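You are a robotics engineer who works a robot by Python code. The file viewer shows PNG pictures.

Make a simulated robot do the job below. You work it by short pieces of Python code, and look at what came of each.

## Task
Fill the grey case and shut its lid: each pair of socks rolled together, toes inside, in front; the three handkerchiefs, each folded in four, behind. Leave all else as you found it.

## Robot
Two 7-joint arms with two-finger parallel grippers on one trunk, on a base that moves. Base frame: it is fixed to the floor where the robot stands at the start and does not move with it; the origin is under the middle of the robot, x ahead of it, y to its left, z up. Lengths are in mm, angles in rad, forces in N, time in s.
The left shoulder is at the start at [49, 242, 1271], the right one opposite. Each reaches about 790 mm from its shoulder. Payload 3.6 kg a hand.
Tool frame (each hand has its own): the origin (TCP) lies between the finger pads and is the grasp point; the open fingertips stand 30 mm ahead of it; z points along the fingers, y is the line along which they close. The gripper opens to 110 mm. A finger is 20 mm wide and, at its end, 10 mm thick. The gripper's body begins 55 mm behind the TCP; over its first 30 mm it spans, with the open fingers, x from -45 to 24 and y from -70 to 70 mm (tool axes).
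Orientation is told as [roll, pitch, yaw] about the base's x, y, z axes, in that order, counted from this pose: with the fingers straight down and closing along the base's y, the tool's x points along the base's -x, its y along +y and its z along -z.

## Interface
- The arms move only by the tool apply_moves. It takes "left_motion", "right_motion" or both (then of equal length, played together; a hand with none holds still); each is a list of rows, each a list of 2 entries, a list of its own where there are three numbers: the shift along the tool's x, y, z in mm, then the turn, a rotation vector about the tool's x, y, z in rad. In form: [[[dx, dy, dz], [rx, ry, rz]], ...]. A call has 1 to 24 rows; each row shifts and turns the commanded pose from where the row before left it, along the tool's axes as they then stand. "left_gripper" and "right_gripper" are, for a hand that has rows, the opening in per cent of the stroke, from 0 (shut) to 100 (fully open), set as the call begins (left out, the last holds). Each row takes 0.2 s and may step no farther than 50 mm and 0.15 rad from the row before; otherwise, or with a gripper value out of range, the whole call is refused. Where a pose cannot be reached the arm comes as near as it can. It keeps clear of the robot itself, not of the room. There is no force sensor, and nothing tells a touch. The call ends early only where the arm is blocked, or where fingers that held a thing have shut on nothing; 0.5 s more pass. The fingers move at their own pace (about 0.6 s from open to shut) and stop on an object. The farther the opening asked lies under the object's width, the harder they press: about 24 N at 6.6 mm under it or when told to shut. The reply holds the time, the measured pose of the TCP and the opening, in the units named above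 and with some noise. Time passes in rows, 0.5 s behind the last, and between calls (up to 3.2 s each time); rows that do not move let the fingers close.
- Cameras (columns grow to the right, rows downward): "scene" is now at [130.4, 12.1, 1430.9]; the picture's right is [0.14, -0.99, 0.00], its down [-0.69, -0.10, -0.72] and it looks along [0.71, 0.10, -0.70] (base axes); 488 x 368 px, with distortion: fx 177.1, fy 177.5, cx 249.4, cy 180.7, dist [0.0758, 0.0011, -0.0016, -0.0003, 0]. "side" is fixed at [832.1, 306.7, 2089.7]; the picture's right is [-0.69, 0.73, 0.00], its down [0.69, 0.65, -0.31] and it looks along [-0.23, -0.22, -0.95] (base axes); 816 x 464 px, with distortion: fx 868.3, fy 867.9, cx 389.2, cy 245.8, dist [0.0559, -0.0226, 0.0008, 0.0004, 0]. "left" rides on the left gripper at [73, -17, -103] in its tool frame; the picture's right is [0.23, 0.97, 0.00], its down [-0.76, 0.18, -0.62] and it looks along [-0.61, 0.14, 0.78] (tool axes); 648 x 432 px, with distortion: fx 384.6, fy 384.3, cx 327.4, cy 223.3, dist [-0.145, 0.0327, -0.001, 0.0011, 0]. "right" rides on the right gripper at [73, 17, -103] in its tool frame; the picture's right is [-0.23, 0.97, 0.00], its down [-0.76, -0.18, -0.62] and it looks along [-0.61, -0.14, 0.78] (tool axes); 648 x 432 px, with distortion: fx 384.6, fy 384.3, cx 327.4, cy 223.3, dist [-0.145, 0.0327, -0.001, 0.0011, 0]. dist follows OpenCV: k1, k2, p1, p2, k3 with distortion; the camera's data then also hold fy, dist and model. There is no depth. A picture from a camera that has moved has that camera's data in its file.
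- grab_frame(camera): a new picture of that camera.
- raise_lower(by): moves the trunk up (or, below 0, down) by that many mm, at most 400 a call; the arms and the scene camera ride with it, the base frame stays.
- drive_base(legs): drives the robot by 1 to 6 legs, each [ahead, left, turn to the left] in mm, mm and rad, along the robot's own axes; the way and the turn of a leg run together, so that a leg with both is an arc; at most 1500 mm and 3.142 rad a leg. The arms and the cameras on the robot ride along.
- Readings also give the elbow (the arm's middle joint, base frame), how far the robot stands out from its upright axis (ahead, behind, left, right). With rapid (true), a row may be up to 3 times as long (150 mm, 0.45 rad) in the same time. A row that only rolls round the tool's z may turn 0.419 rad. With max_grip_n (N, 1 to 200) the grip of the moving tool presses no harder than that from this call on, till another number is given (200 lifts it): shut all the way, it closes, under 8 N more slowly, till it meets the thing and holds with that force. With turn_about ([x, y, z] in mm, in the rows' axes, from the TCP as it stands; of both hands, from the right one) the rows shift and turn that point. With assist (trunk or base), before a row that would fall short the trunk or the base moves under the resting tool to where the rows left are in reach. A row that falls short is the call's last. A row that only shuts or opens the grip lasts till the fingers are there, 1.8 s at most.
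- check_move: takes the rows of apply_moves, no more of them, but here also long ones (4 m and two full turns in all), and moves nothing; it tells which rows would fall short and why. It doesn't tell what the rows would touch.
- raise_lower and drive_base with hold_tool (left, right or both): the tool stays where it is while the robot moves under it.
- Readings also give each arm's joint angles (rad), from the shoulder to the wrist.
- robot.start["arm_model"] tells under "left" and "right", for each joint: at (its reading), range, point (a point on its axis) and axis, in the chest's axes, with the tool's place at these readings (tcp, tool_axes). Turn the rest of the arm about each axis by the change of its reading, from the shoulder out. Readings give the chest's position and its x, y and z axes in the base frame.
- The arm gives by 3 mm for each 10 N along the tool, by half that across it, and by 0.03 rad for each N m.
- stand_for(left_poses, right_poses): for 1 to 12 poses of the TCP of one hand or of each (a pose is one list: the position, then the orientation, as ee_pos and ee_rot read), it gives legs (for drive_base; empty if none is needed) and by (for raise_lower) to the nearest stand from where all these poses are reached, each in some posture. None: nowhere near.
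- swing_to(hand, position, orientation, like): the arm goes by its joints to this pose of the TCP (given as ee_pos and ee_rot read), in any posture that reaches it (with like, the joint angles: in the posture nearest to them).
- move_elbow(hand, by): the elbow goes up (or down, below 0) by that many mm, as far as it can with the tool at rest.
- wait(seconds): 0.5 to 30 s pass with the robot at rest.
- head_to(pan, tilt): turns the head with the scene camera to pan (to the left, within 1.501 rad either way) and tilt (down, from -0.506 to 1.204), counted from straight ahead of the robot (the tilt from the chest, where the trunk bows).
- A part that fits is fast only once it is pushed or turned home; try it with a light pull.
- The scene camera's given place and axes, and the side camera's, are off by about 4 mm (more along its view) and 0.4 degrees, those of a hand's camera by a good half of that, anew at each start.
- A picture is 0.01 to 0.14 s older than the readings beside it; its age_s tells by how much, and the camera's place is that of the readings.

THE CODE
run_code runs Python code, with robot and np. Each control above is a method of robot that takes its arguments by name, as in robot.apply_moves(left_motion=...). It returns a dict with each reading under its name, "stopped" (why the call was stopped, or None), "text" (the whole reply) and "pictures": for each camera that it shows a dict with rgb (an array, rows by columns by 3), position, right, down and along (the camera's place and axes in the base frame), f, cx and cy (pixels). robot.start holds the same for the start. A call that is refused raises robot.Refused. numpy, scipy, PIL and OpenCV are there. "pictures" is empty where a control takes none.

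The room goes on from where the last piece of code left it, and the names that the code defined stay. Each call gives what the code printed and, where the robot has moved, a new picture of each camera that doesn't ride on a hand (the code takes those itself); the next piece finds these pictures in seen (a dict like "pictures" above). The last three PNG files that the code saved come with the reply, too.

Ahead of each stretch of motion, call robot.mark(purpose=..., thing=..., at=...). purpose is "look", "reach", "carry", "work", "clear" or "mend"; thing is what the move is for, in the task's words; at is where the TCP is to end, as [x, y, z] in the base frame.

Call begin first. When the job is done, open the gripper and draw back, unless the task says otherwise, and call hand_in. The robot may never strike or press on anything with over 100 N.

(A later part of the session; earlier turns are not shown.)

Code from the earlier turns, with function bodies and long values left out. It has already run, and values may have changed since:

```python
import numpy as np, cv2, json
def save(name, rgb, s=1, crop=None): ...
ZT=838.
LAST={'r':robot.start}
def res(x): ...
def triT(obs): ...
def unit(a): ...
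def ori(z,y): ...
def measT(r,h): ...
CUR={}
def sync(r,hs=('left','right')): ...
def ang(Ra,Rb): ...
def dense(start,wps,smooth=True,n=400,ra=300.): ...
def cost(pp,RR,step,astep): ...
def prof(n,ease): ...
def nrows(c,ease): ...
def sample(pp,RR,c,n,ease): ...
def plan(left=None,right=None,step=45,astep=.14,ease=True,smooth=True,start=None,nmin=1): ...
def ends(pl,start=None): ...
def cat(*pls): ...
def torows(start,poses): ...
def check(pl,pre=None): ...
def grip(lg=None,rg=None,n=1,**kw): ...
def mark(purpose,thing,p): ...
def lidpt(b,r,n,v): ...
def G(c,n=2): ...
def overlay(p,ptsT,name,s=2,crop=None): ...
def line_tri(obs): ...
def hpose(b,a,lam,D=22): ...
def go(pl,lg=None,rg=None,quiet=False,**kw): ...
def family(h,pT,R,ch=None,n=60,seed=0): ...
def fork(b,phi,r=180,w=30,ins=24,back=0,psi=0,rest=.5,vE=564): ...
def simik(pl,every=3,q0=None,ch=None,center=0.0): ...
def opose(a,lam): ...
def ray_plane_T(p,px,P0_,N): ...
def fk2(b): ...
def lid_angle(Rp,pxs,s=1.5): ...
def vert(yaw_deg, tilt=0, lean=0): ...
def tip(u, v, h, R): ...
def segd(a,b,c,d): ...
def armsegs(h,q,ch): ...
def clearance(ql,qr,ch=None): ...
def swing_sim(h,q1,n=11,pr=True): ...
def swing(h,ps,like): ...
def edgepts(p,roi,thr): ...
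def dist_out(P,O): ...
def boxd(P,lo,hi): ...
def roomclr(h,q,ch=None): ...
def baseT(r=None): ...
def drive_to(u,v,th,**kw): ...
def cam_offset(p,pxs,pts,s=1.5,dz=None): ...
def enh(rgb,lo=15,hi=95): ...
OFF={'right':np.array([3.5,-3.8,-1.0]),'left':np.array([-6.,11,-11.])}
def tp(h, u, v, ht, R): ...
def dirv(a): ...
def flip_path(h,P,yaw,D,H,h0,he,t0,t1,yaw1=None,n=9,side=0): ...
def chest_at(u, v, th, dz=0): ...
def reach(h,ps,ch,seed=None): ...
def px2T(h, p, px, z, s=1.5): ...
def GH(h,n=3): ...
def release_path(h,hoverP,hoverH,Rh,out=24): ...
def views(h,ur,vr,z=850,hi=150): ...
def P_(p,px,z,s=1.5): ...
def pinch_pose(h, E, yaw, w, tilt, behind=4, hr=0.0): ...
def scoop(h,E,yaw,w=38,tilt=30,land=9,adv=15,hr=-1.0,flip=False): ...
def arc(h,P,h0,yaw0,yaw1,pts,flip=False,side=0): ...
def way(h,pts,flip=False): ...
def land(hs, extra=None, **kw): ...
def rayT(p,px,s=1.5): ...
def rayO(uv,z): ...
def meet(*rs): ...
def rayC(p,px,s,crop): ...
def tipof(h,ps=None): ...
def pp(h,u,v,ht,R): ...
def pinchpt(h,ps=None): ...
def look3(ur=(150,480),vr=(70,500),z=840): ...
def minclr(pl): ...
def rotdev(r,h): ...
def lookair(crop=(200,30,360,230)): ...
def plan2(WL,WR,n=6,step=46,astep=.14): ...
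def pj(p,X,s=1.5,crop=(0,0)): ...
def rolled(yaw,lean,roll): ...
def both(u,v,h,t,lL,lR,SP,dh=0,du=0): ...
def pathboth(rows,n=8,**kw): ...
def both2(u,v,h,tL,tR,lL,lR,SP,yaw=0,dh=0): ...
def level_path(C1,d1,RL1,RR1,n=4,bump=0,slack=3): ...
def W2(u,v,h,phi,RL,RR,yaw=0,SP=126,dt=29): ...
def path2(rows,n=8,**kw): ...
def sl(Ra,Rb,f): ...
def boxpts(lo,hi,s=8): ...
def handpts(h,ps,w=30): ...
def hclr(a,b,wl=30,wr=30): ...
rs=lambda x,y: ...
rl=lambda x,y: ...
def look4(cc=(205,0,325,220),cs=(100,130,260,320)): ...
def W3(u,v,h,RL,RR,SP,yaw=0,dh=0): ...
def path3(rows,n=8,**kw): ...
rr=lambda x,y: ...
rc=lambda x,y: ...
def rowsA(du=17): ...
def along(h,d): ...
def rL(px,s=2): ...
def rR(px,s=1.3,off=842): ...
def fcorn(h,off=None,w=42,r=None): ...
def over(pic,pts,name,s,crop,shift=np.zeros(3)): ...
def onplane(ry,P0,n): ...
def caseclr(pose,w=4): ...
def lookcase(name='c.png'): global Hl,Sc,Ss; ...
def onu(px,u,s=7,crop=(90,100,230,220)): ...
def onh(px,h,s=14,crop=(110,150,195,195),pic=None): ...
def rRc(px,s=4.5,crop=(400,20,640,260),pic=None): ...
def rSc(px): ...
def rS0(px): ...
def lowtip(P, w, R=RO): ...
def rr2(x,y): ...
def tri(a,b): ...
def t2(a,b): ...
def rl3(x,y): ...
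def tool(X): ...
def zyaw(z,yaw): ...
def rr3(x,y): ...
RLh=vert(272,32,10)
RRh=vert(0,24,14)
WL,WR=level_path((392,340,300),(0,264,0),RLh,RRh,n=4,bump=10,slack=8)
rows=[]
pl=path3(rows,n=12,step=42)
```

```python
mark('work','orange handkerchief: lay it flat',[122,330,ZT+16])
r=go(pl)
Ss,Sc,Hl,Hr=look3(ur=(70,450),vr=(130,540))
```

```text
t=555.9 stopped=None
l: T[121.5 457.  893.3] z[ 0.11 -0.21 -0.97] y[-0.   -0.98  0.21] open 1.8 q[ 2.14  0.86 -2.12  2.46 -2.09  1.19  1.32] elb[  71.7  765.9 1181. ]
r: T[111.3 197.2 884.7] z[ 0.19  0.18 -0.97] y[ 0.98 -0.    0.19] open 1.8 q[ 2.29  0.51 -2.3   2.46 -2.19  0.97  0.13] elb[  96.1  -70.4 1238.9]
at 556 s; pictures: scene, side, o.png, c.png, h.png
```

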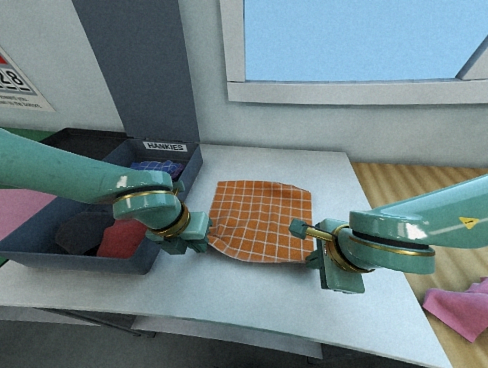

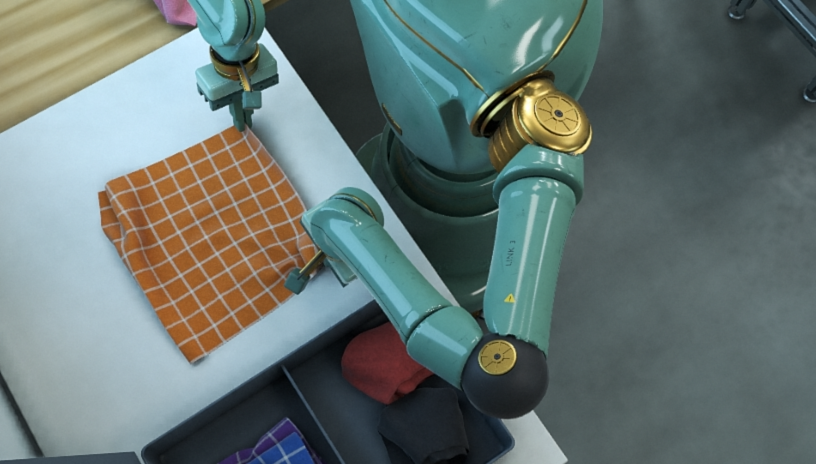

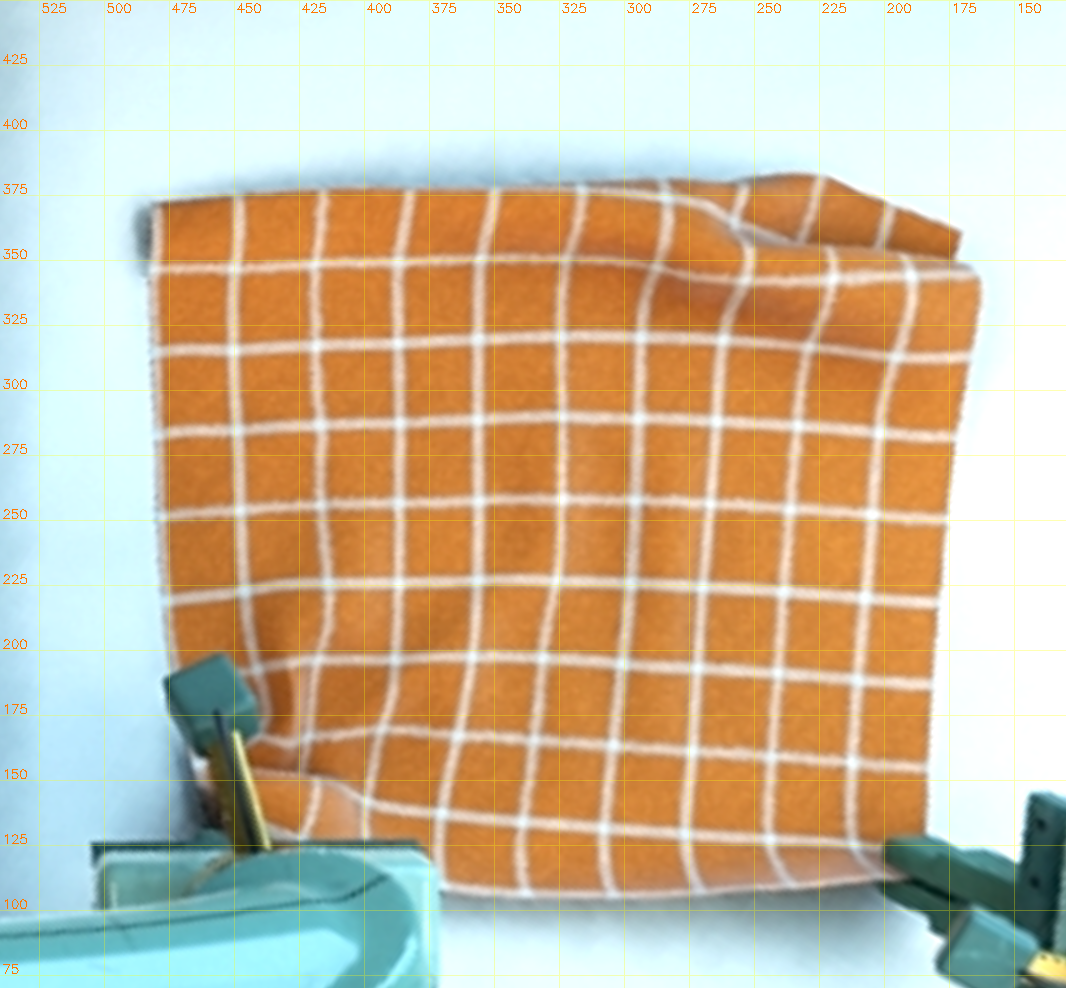

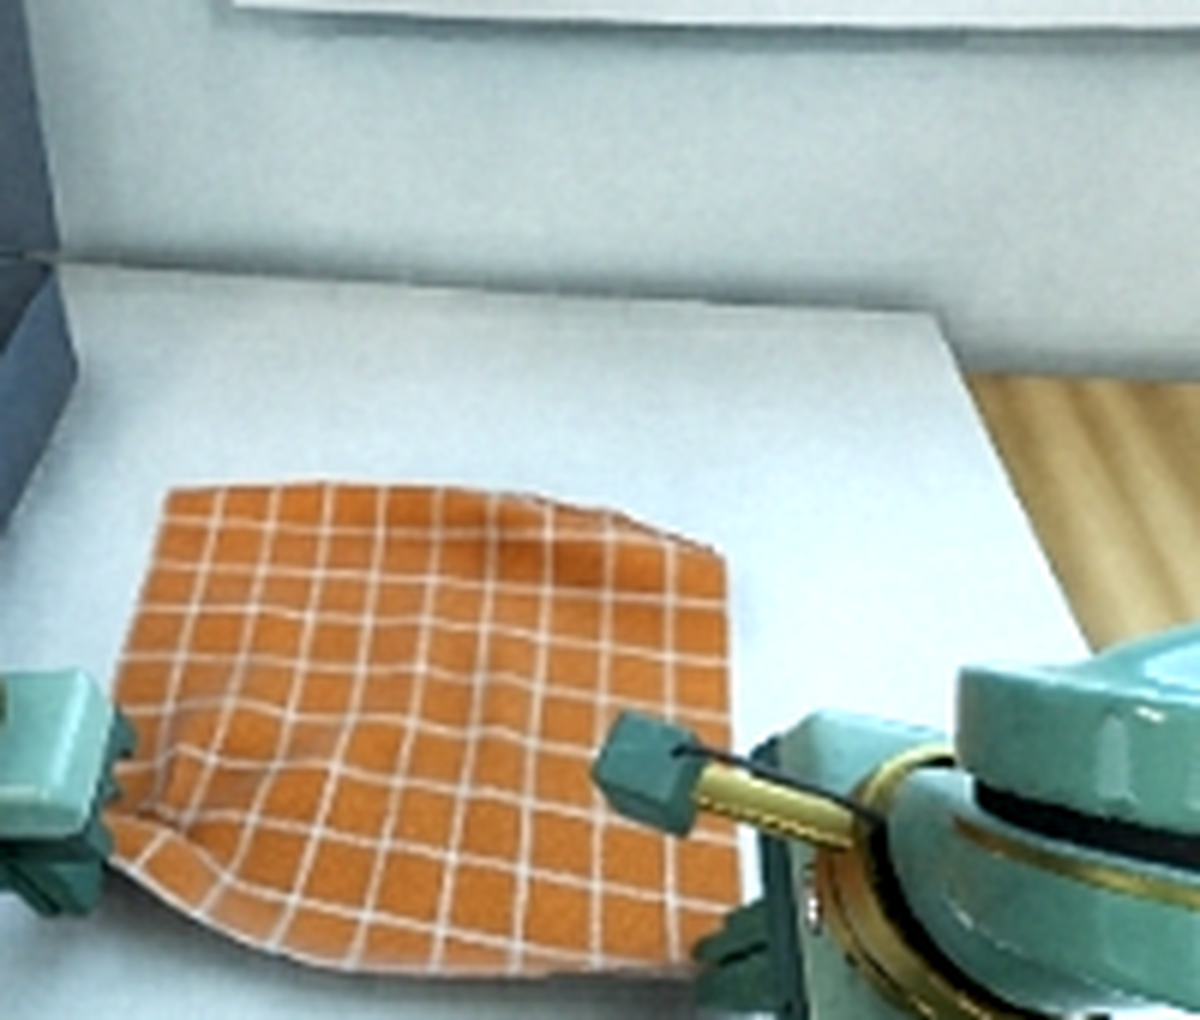

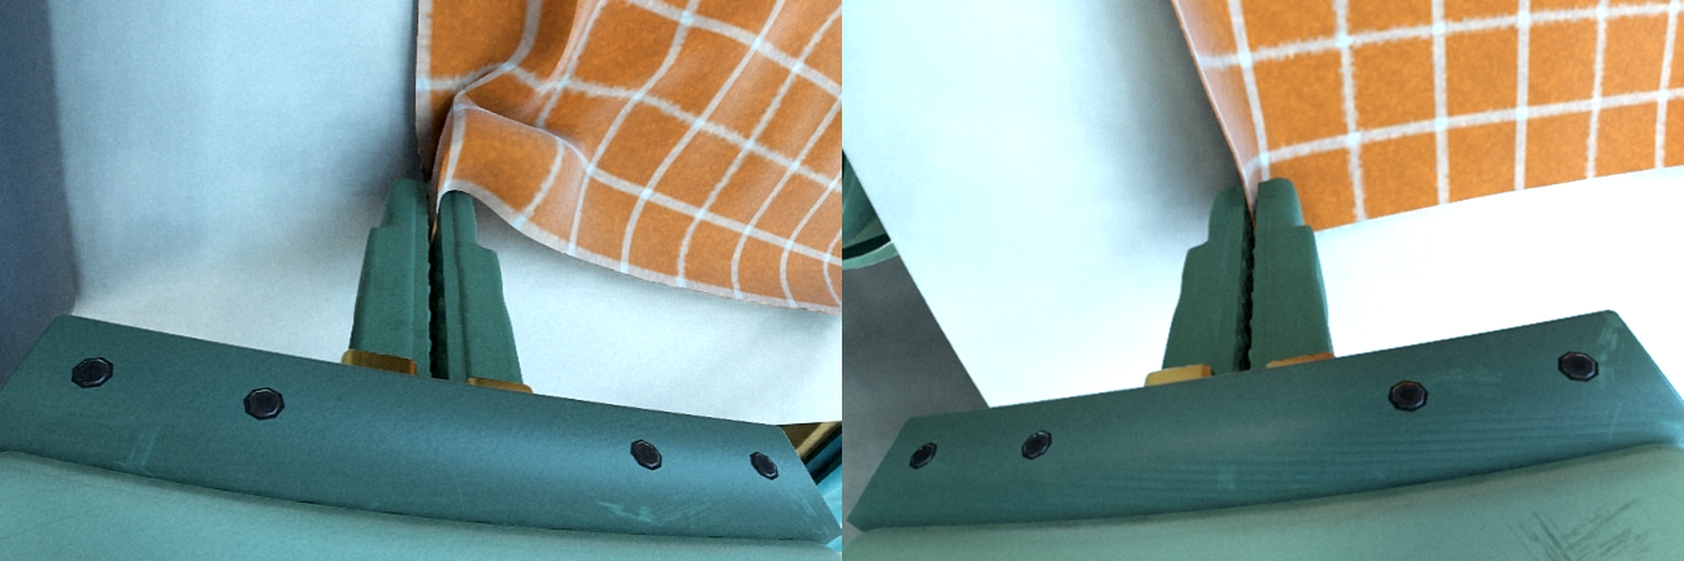

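```python
mark('clear','orange handkerchief',[125,330,ZT+60])
grip(22,22,quiet=True)
a=along('left',34);b=along('right',34)
RPn=vert(180,0,0)
pl=plan(left=[a,tp('left',175,385,82,vert(238,6,4)),tp('left',235,270,70,vert(195,0,0)),tp('left',254,222,32,RPn)],
        right=[b,tp('right',175,120,110,vert(0,6,28)),tp('right',270,55,170,vert(0,2,50)),tp('right',320,50,195,vert(0,0,62))],step=42)
t=check(pl);simik(pl,4);print([hclr(a,b,54,30)[0] for a,b in zip(pl['left'],pl['right'])]);print([min(v for v in caseclr(a,54).values() if v is not None) for a in pl['left']])
```

```text
dev right [-2.3 -0.3  1.6] 0.006
check: every row is in reach
l 0 [118. 464. 917.] [ 2.21  0.9  -2.1   2.48 -2.01  1.22  1.25] err 0.0 0.0 elb [  59.  775. 1192.]
l 4 [168. 394. 960.] [ 2.26  0.57 -1.99  2.14 -1.67  1.3   0.63] err 0.0 0.0 elb [ 108.  692. 1234.]
l 8 [213. 314. 957.] [ 2.2   0.23 -1.97  1.76 -1.58  1.39  0.01] err 0.0 0.0 elb [ 141.  590. 1234.]
l 12 [251. 225. 923.] [ 2.08 -0.11 -2.    1.29 -1.56  1.47 -0.64] err 0.0 0.0 elb [ 148.  483. 1196.]
l 13 [256. 213. 911.] [ 2.05 -0.16 -2.01  1.21 -1.56  1.46 -0.73] err 0.0 0.0 elb [ 147.  468. 1184.]
r 0 [109. 196. 900.] [ 2.34  0.52 -2.28  2.48 -2.13  0.98  0.1 ] err 0.0 0.0 elb [  89.  -73. 1250.]
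r 1 [107. 188. 924.] [ 2.42  0.6  -2.27  2.49 -2.    0.95 -0.  ] err 3.7 0.01 elb [  68.  -94. 1263.]
r 4 [149. 131. 963.] [ 2.53  0.97 -2.36  2.35 -1.54  0.91 -0.71] err 0.0 0.0 elb [  -7. -182. 1233.]
r 8 [ 219.   62. 1006.] [ 2.43  1.15 -2.25  1.93 -1.07  1.16 -1.49] err 0.0 0.0 elb [ -35. -211. 1191.]
r 12 [ 305.   28. 1044.] [ 2.17  0.99 -2.11  1.35 -0.7   1.5  -2.01] err 0.0 0.0 elb [  21. -183. 1177.]
r 13 [ 317.   27. 1048.] [ 2.14  0.95 -2.09  1.27 -0.66  1.55 -2.06] err 0.0 0.0 elb [  31. -176. 1174.]
[np.float64(142.7), np.float64(151.1), np.float64(159.6), np.float64(161.5), np.float64(163.0), np.float64(170.8), np.float64(182.8), np.float64(180.3), np.float64(165.2), np.float64(145.8), np.float64(125.2), np.float64(102.3), np.float64(81.4), np.float64(68.8)]
[21, 40, 57, 77, 99, 117, 136, 156, 179, 203, 229, 257, 284, 300]
at 557 s; pictures: scene, side
```

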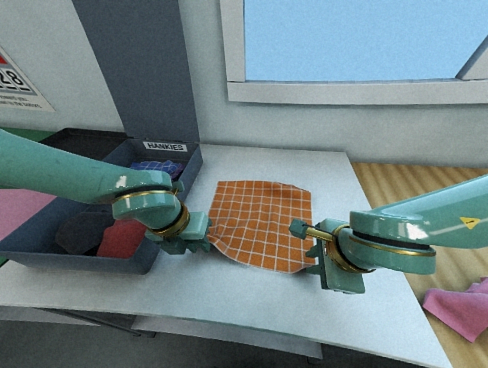

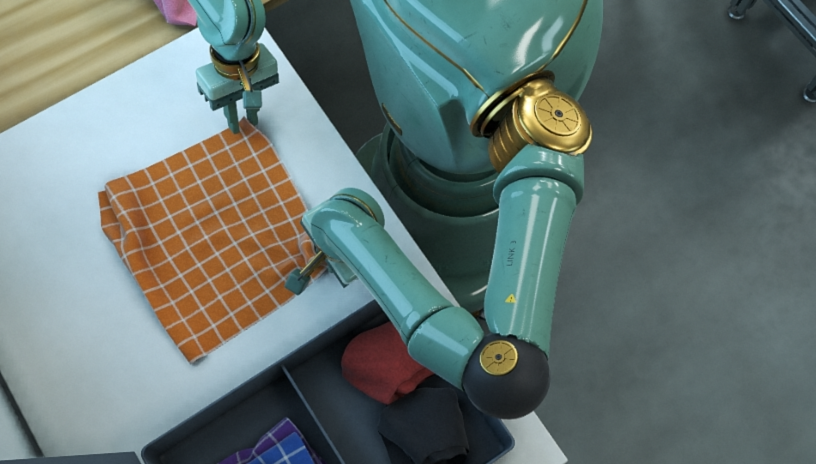

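```python
mark('reach','orange handkerchief: middle line',[254,222,ZT])
r=go(pl,lg=54,rg=68)
Ss,Sc,Hl,Hr=look3(ur=(70,450),vr=(130,540))
save('l.png',enh(Hl['rgb'],10,200),2)
```

```text
t=560.0 stopped=None
l: T[256.3 211.6 910.7] z[ 0.  0. -1.] y[-1.  0.  0.] open 53.8 q[ 2.04 -0.17 -2.    1.2  -1.58  1.48 -0.73] elb[ 147.1  467.2 1181.8]
r: T[ 314.6   26.7 1048.3] z[ 0.    0.89 -0.47] y[ 1. -0.  0.] open 68.2 q[ 2.05  0.99 -1.94  1.28 -0.75  1.57 -2.01] elb[  27.4 -181.  1159. ]
at 560 s; pictures: scene, side, c.png, h.png, l.png
```

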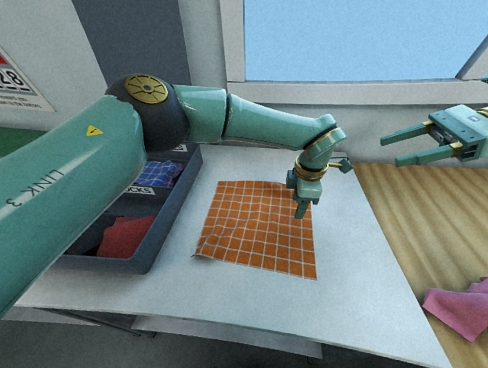

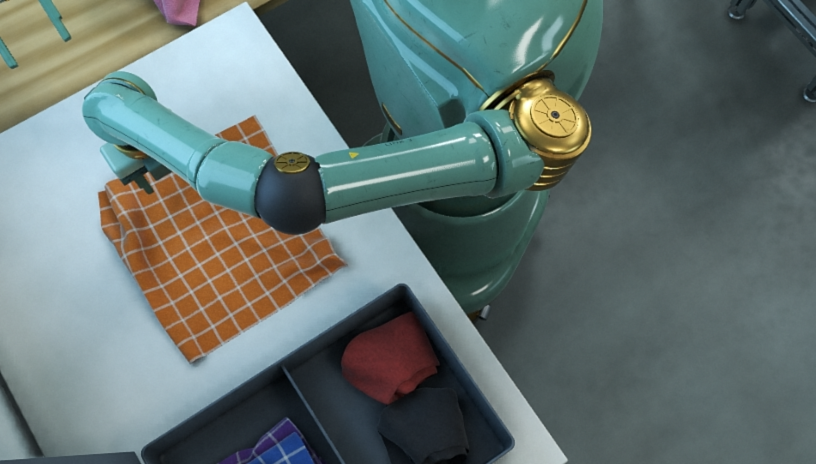

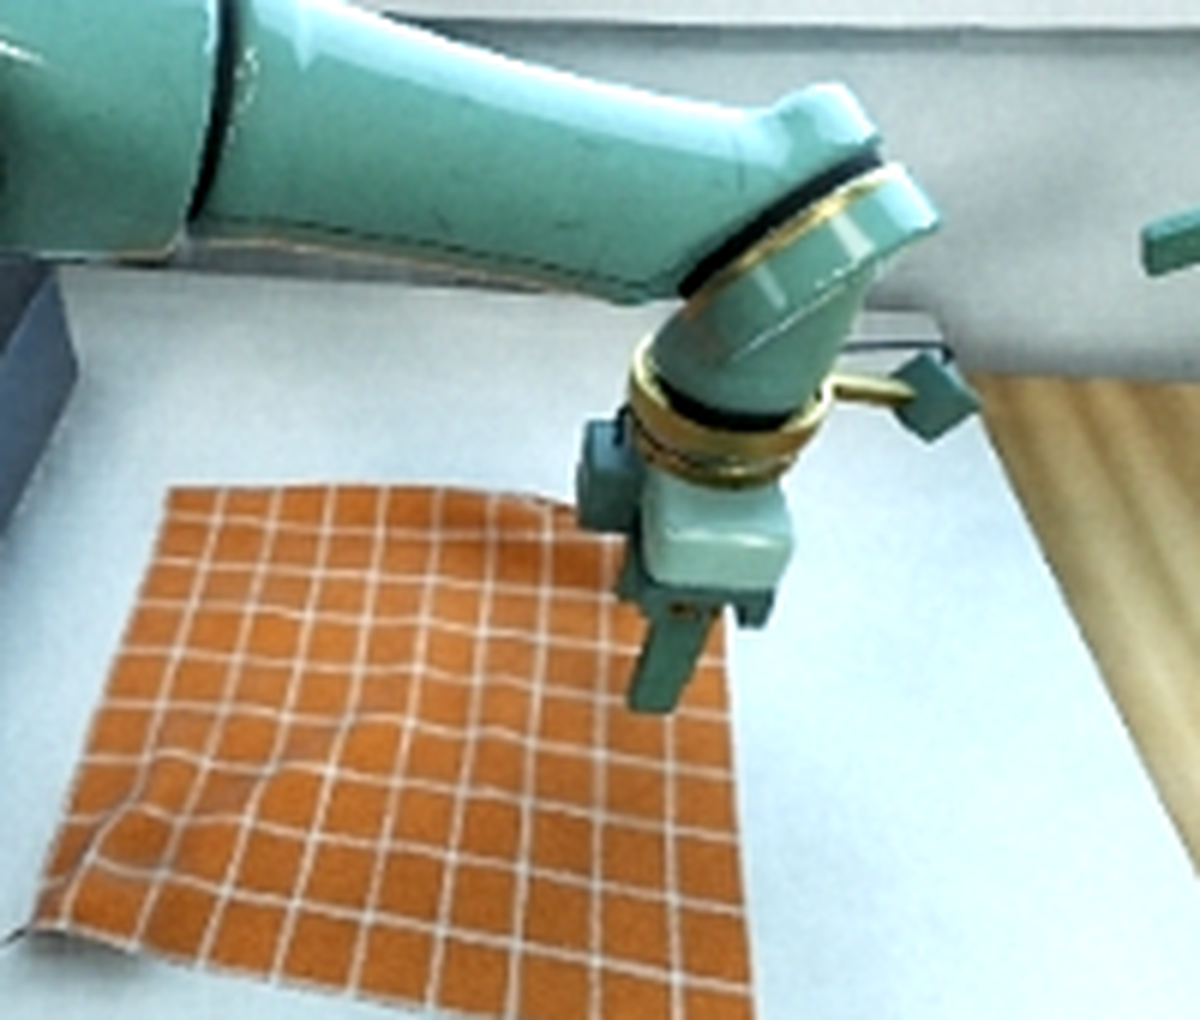

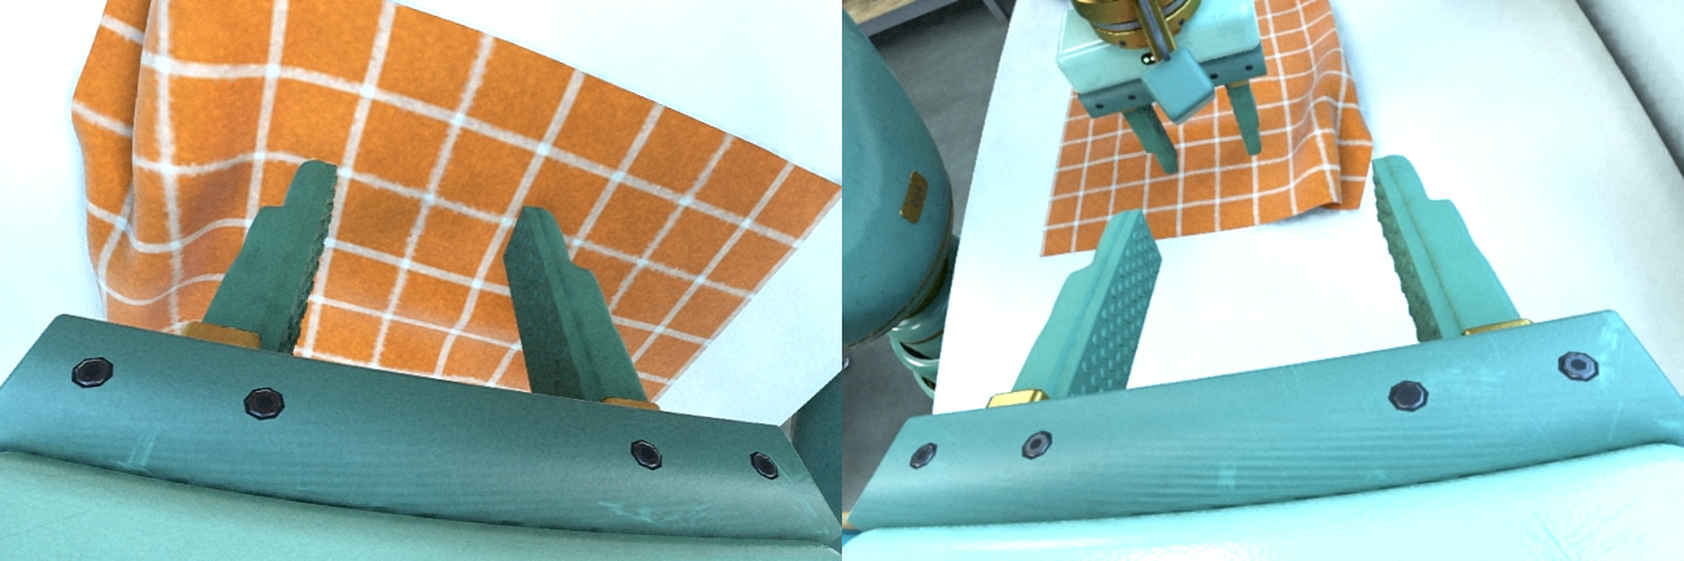

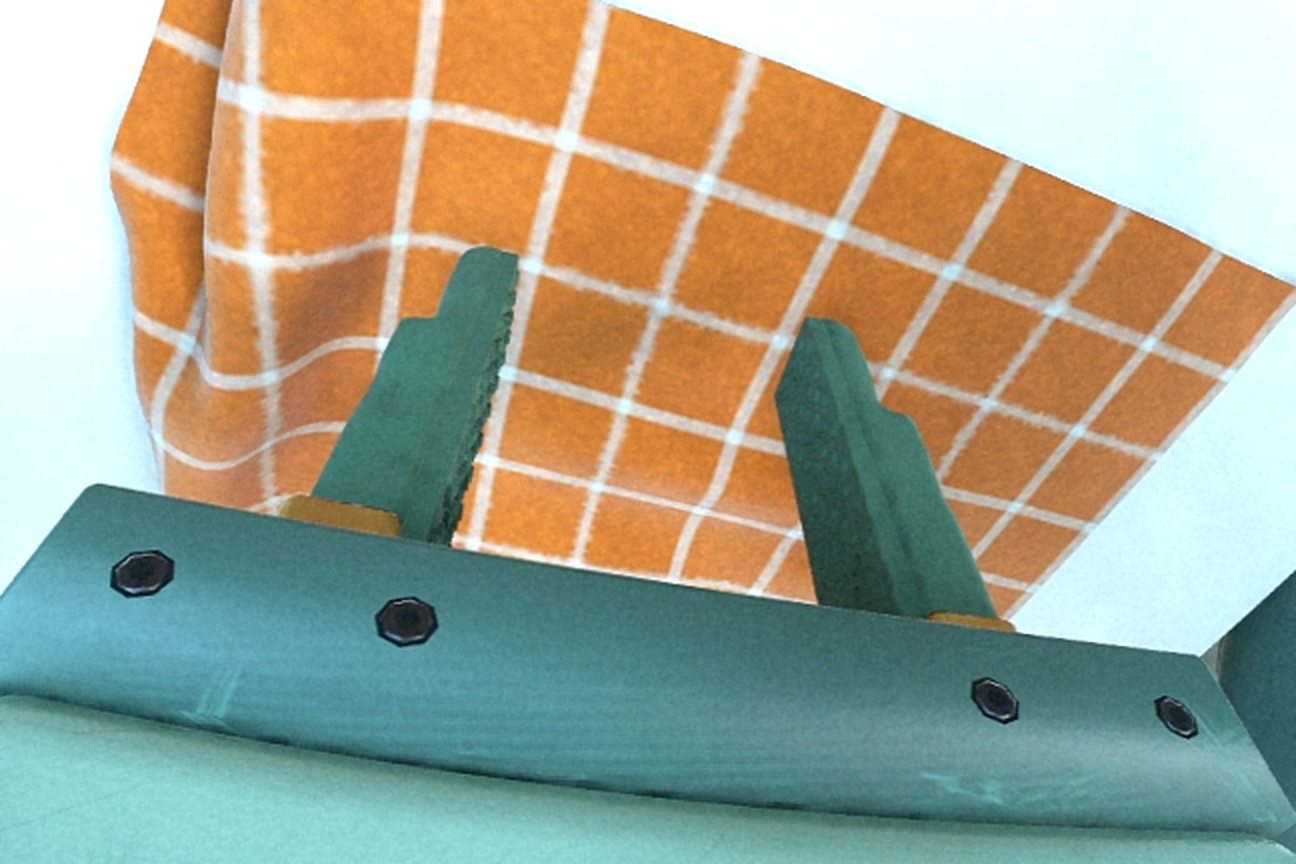

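```python
for dz in (-11,-8,-5):
    print(dz,[(P_(Hl,px,ZT+1.5-dz,2)+OFF['left'])[:2].round(1) for px in [(752,52),(706,185),(660,306),(567,140),(836,229)]])
p,R=measT(LAST['r'],'left');zt=p[2]-30
print('fingers',[(P_(Hl,px,zt,2)+OFF['left'])[:2].round(1) for px in [(517,256),(806,320)]],tipof('left',(p,R)))
```

```text
-11 [array([245.8, 178.8]), array([247.4, 205.4]), array([250.1, 234.2]), array([276.1, 202.6]), array([218.6, 208.1])]
-8 [array([245.3, 179.3]), array([247. , 206.4]), array([249.8, 235.8]), array([276.2, 203.6]), array([217.6, 209.2])]
-5 [array([244.9, 179.8]), array([246.6, 207.4]), array([249.4, 237.3]), array([276.4, 204.5]), array([216.6, 210.2])]
fingers [array([279.8, 214.5]), array([227.8, 215.2])] [254.306748   220.64864838  31.70006   ]
at 560 s; pictures: none, as the robot has not moved
```

```python
RPn=vert(176,0,0);Pp=(248,219)
r=go({'left':[tp('left',*Pp,16,RPn),tp('left',*Pp,4,RPn),tp('left',*Pp,-3,RPn)]},quiet=True)
d=measT(r,'left')[0][2]-CUR['left'][0][2];print('press',d);ht=-3
while d<2.8 and ht>-14:
    ht-=max(3.6-d,1.5) if d>0.6 else 4
    r=go({'left':[tp('left',*Pp,ht,RPn)]},quiet=True);d=measT(r,'left')[0][2]-CUR['left'][0][2];print(ht,'press',d)
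r=grip(lg=0)
Hl=GH('left',1);save('l.png',enh(Hl['rgb'],10,200),2)
Hr=GH('right',1);save('r.png',enh(Hr['rgb'],10,200),3,(130,0,450,220))
```

```text
dev left [ 0.6 -1.6  1.2] 0.003
press 1.2000000000000455
  dev left [ 0.5 -1.5  3.3] 0.008
-5.399999999999954 press 3.2999999999999545
t=563.0 stopped=None
l: T[251.  208.9 876.7] z[ 0.01 -0.01 -1.  ] y[-1.    0.07 -0.01] open 2.2 q[ 1.97 -0.17 -2.02  1.22 -1.61  1.41 -0.74] elb[ 150.9  465.  1162.1]
r: T[ 314.1   26.1 1048.6] z[ 0.    0.89 -0.47] y[ 1. -0.  0.] open 68.2 q[ 2.05  0.99 -1.94  1.28 -0.75  1.56 -2.  ] elb[  27.5 -181.1 1159. ]
  dev left [ 1.  -1.1  3.1] 0.01
at 563 s; pictures: scene, side, l.png, r.png
```

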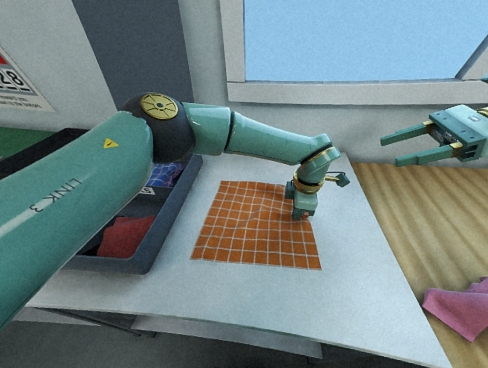

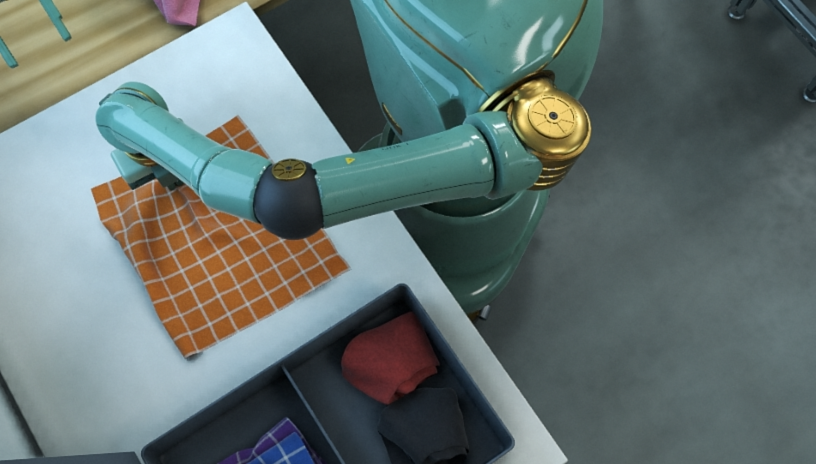

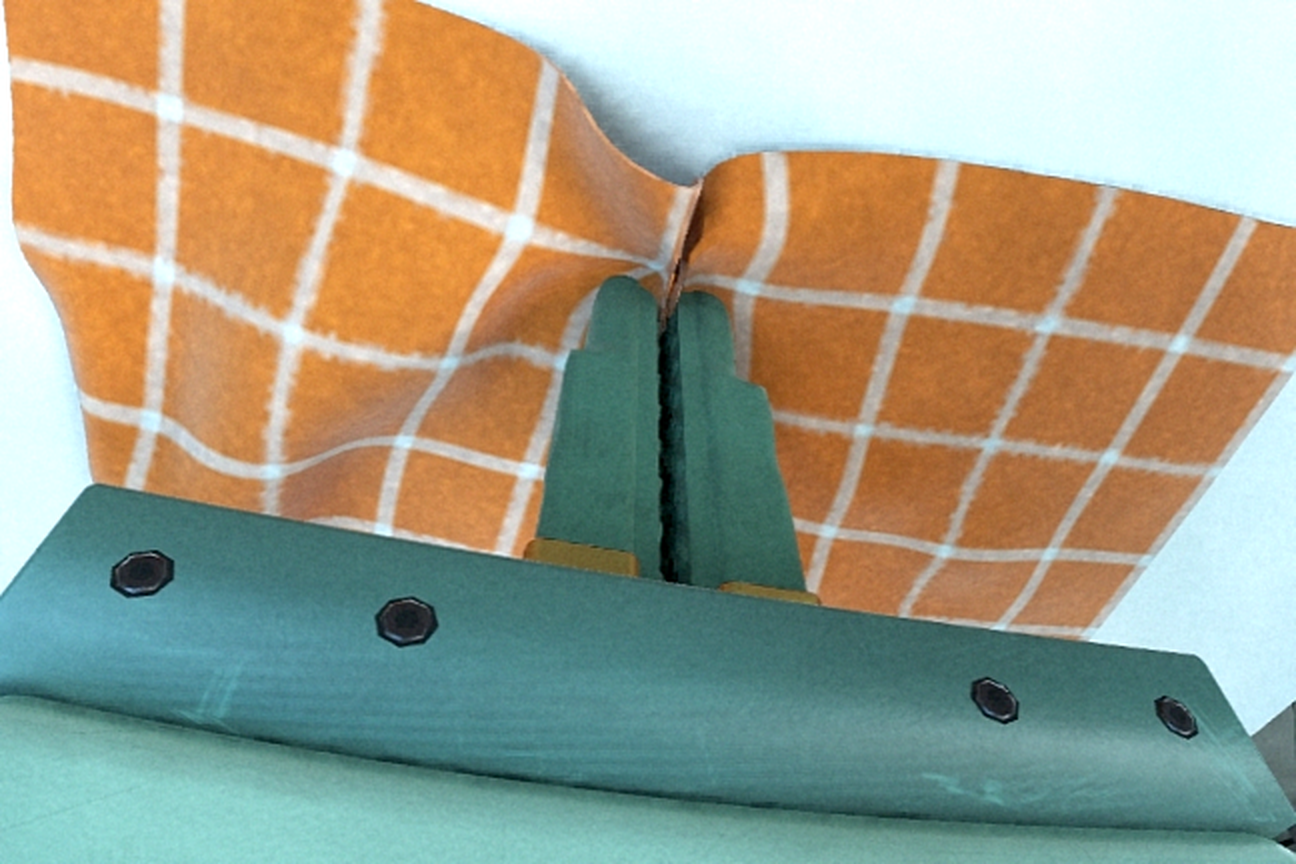

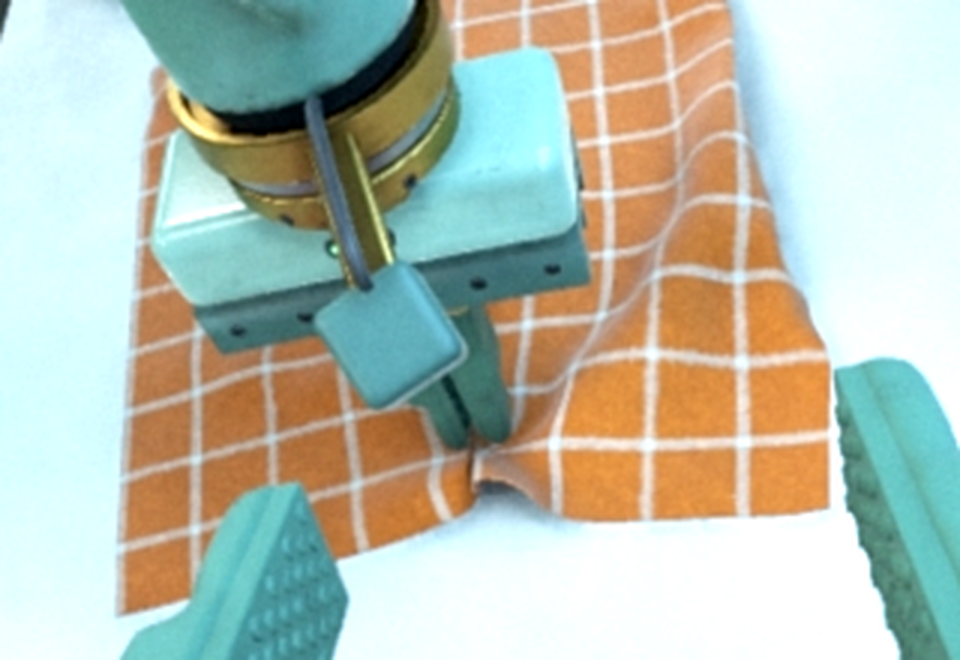

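```python
Hl=GH('left',4);save('l.png',enh(Hl['rgb'],10,200),9,(270,50,400,180))
Hr=GH('right',4);save('r.png',enh(Hr['rgb'],10,200),12,(245,125,335,185))
```

```text
at 563 s; pictures: l.png, r.png
```

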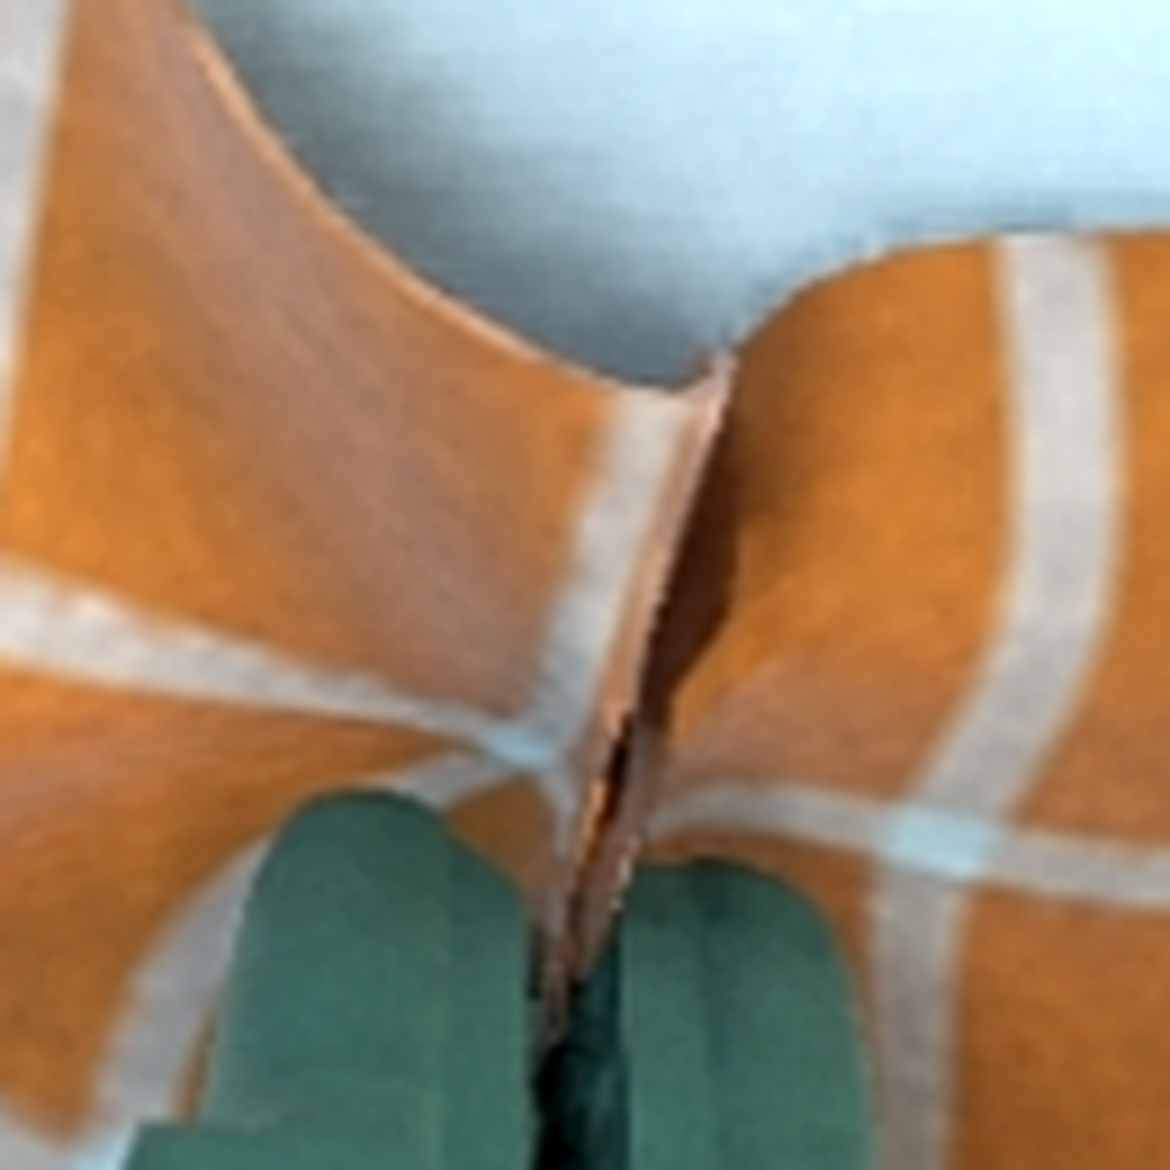

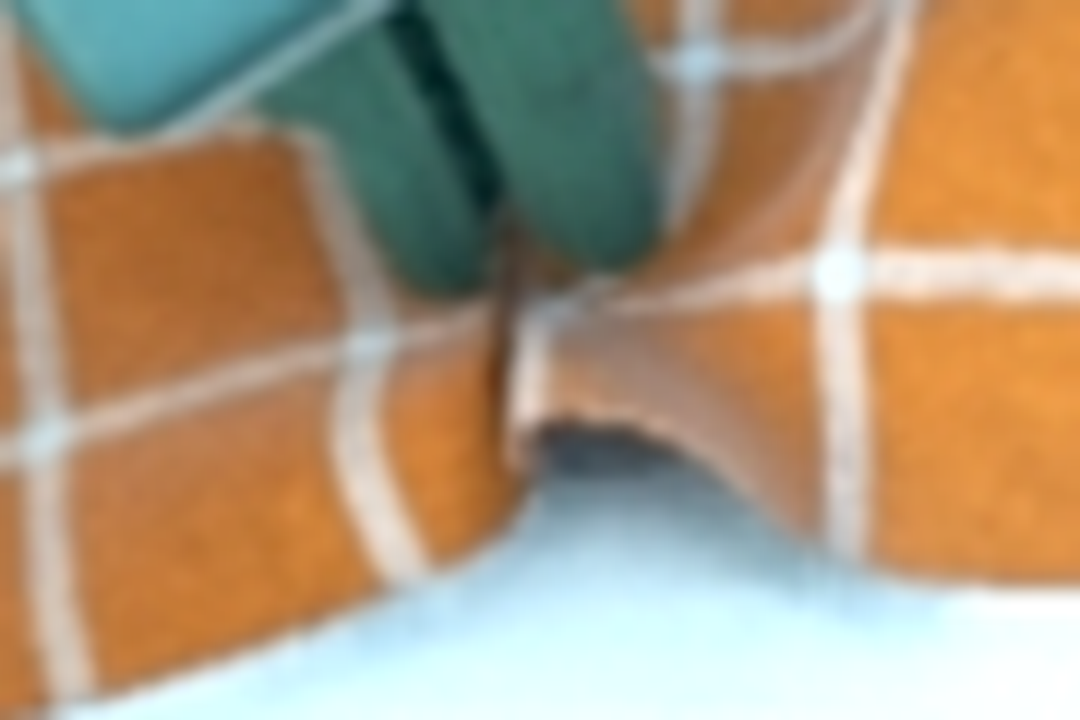

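```python
mark('work','orange handkerchief: fold in half by lifting its middle line',[335,335,ZT+350])
OFF['left']=np.array([-1,12,-11.])
pl=plan(left=[tp('left',250,228,50,vert(177,0,0)),tp('left',272,270,170,vert(184,-3,3)),tp('left',310,315,285,vert(192,-2,6)),tp('left',335,338,350,vert(198,0,8))],
        right=[tp('right',325,70,205,vert(0,0,68)),tp('right',335,150,215,vert(0,0,84))],step=38)
t=check(pl);print(min(hclr(a,b,4,68)[0] for a,b in zip(pl['left'],pl['right'])))
if 'every row' in t:
    r=go(pl)
    look4(cc=(190,20,330,220),cs=(20,110,240,330))
```

```text
check: every row is in reach
61.7
t=566.5 stopped=None
l: T[ 334.2  329.4 1227.5] z[ 0.04 -0.13 -0.99] y[-0.95 -0.31  0.  ] open 2.2 q[ 2.47 -0.09 -2.06  0.54 -1.5   2.26 -1.43] elb[  98.8  491.5 1302.1]
r: T[ 329.8  122.6 1057.7] z[ 0.    0.99 -0.1 ] y[ 1. -0.  0.] open 68.2 q[ 1.83  0.88 -1.77  1.34 -0.35  1.33 -2.08] elb[  58.4 -159.  1121.1]
  dev right [-1.7 -1.4  0.6] 0.004
at 569 s; pictures: scene, side, r.png, c.png, l.png
```

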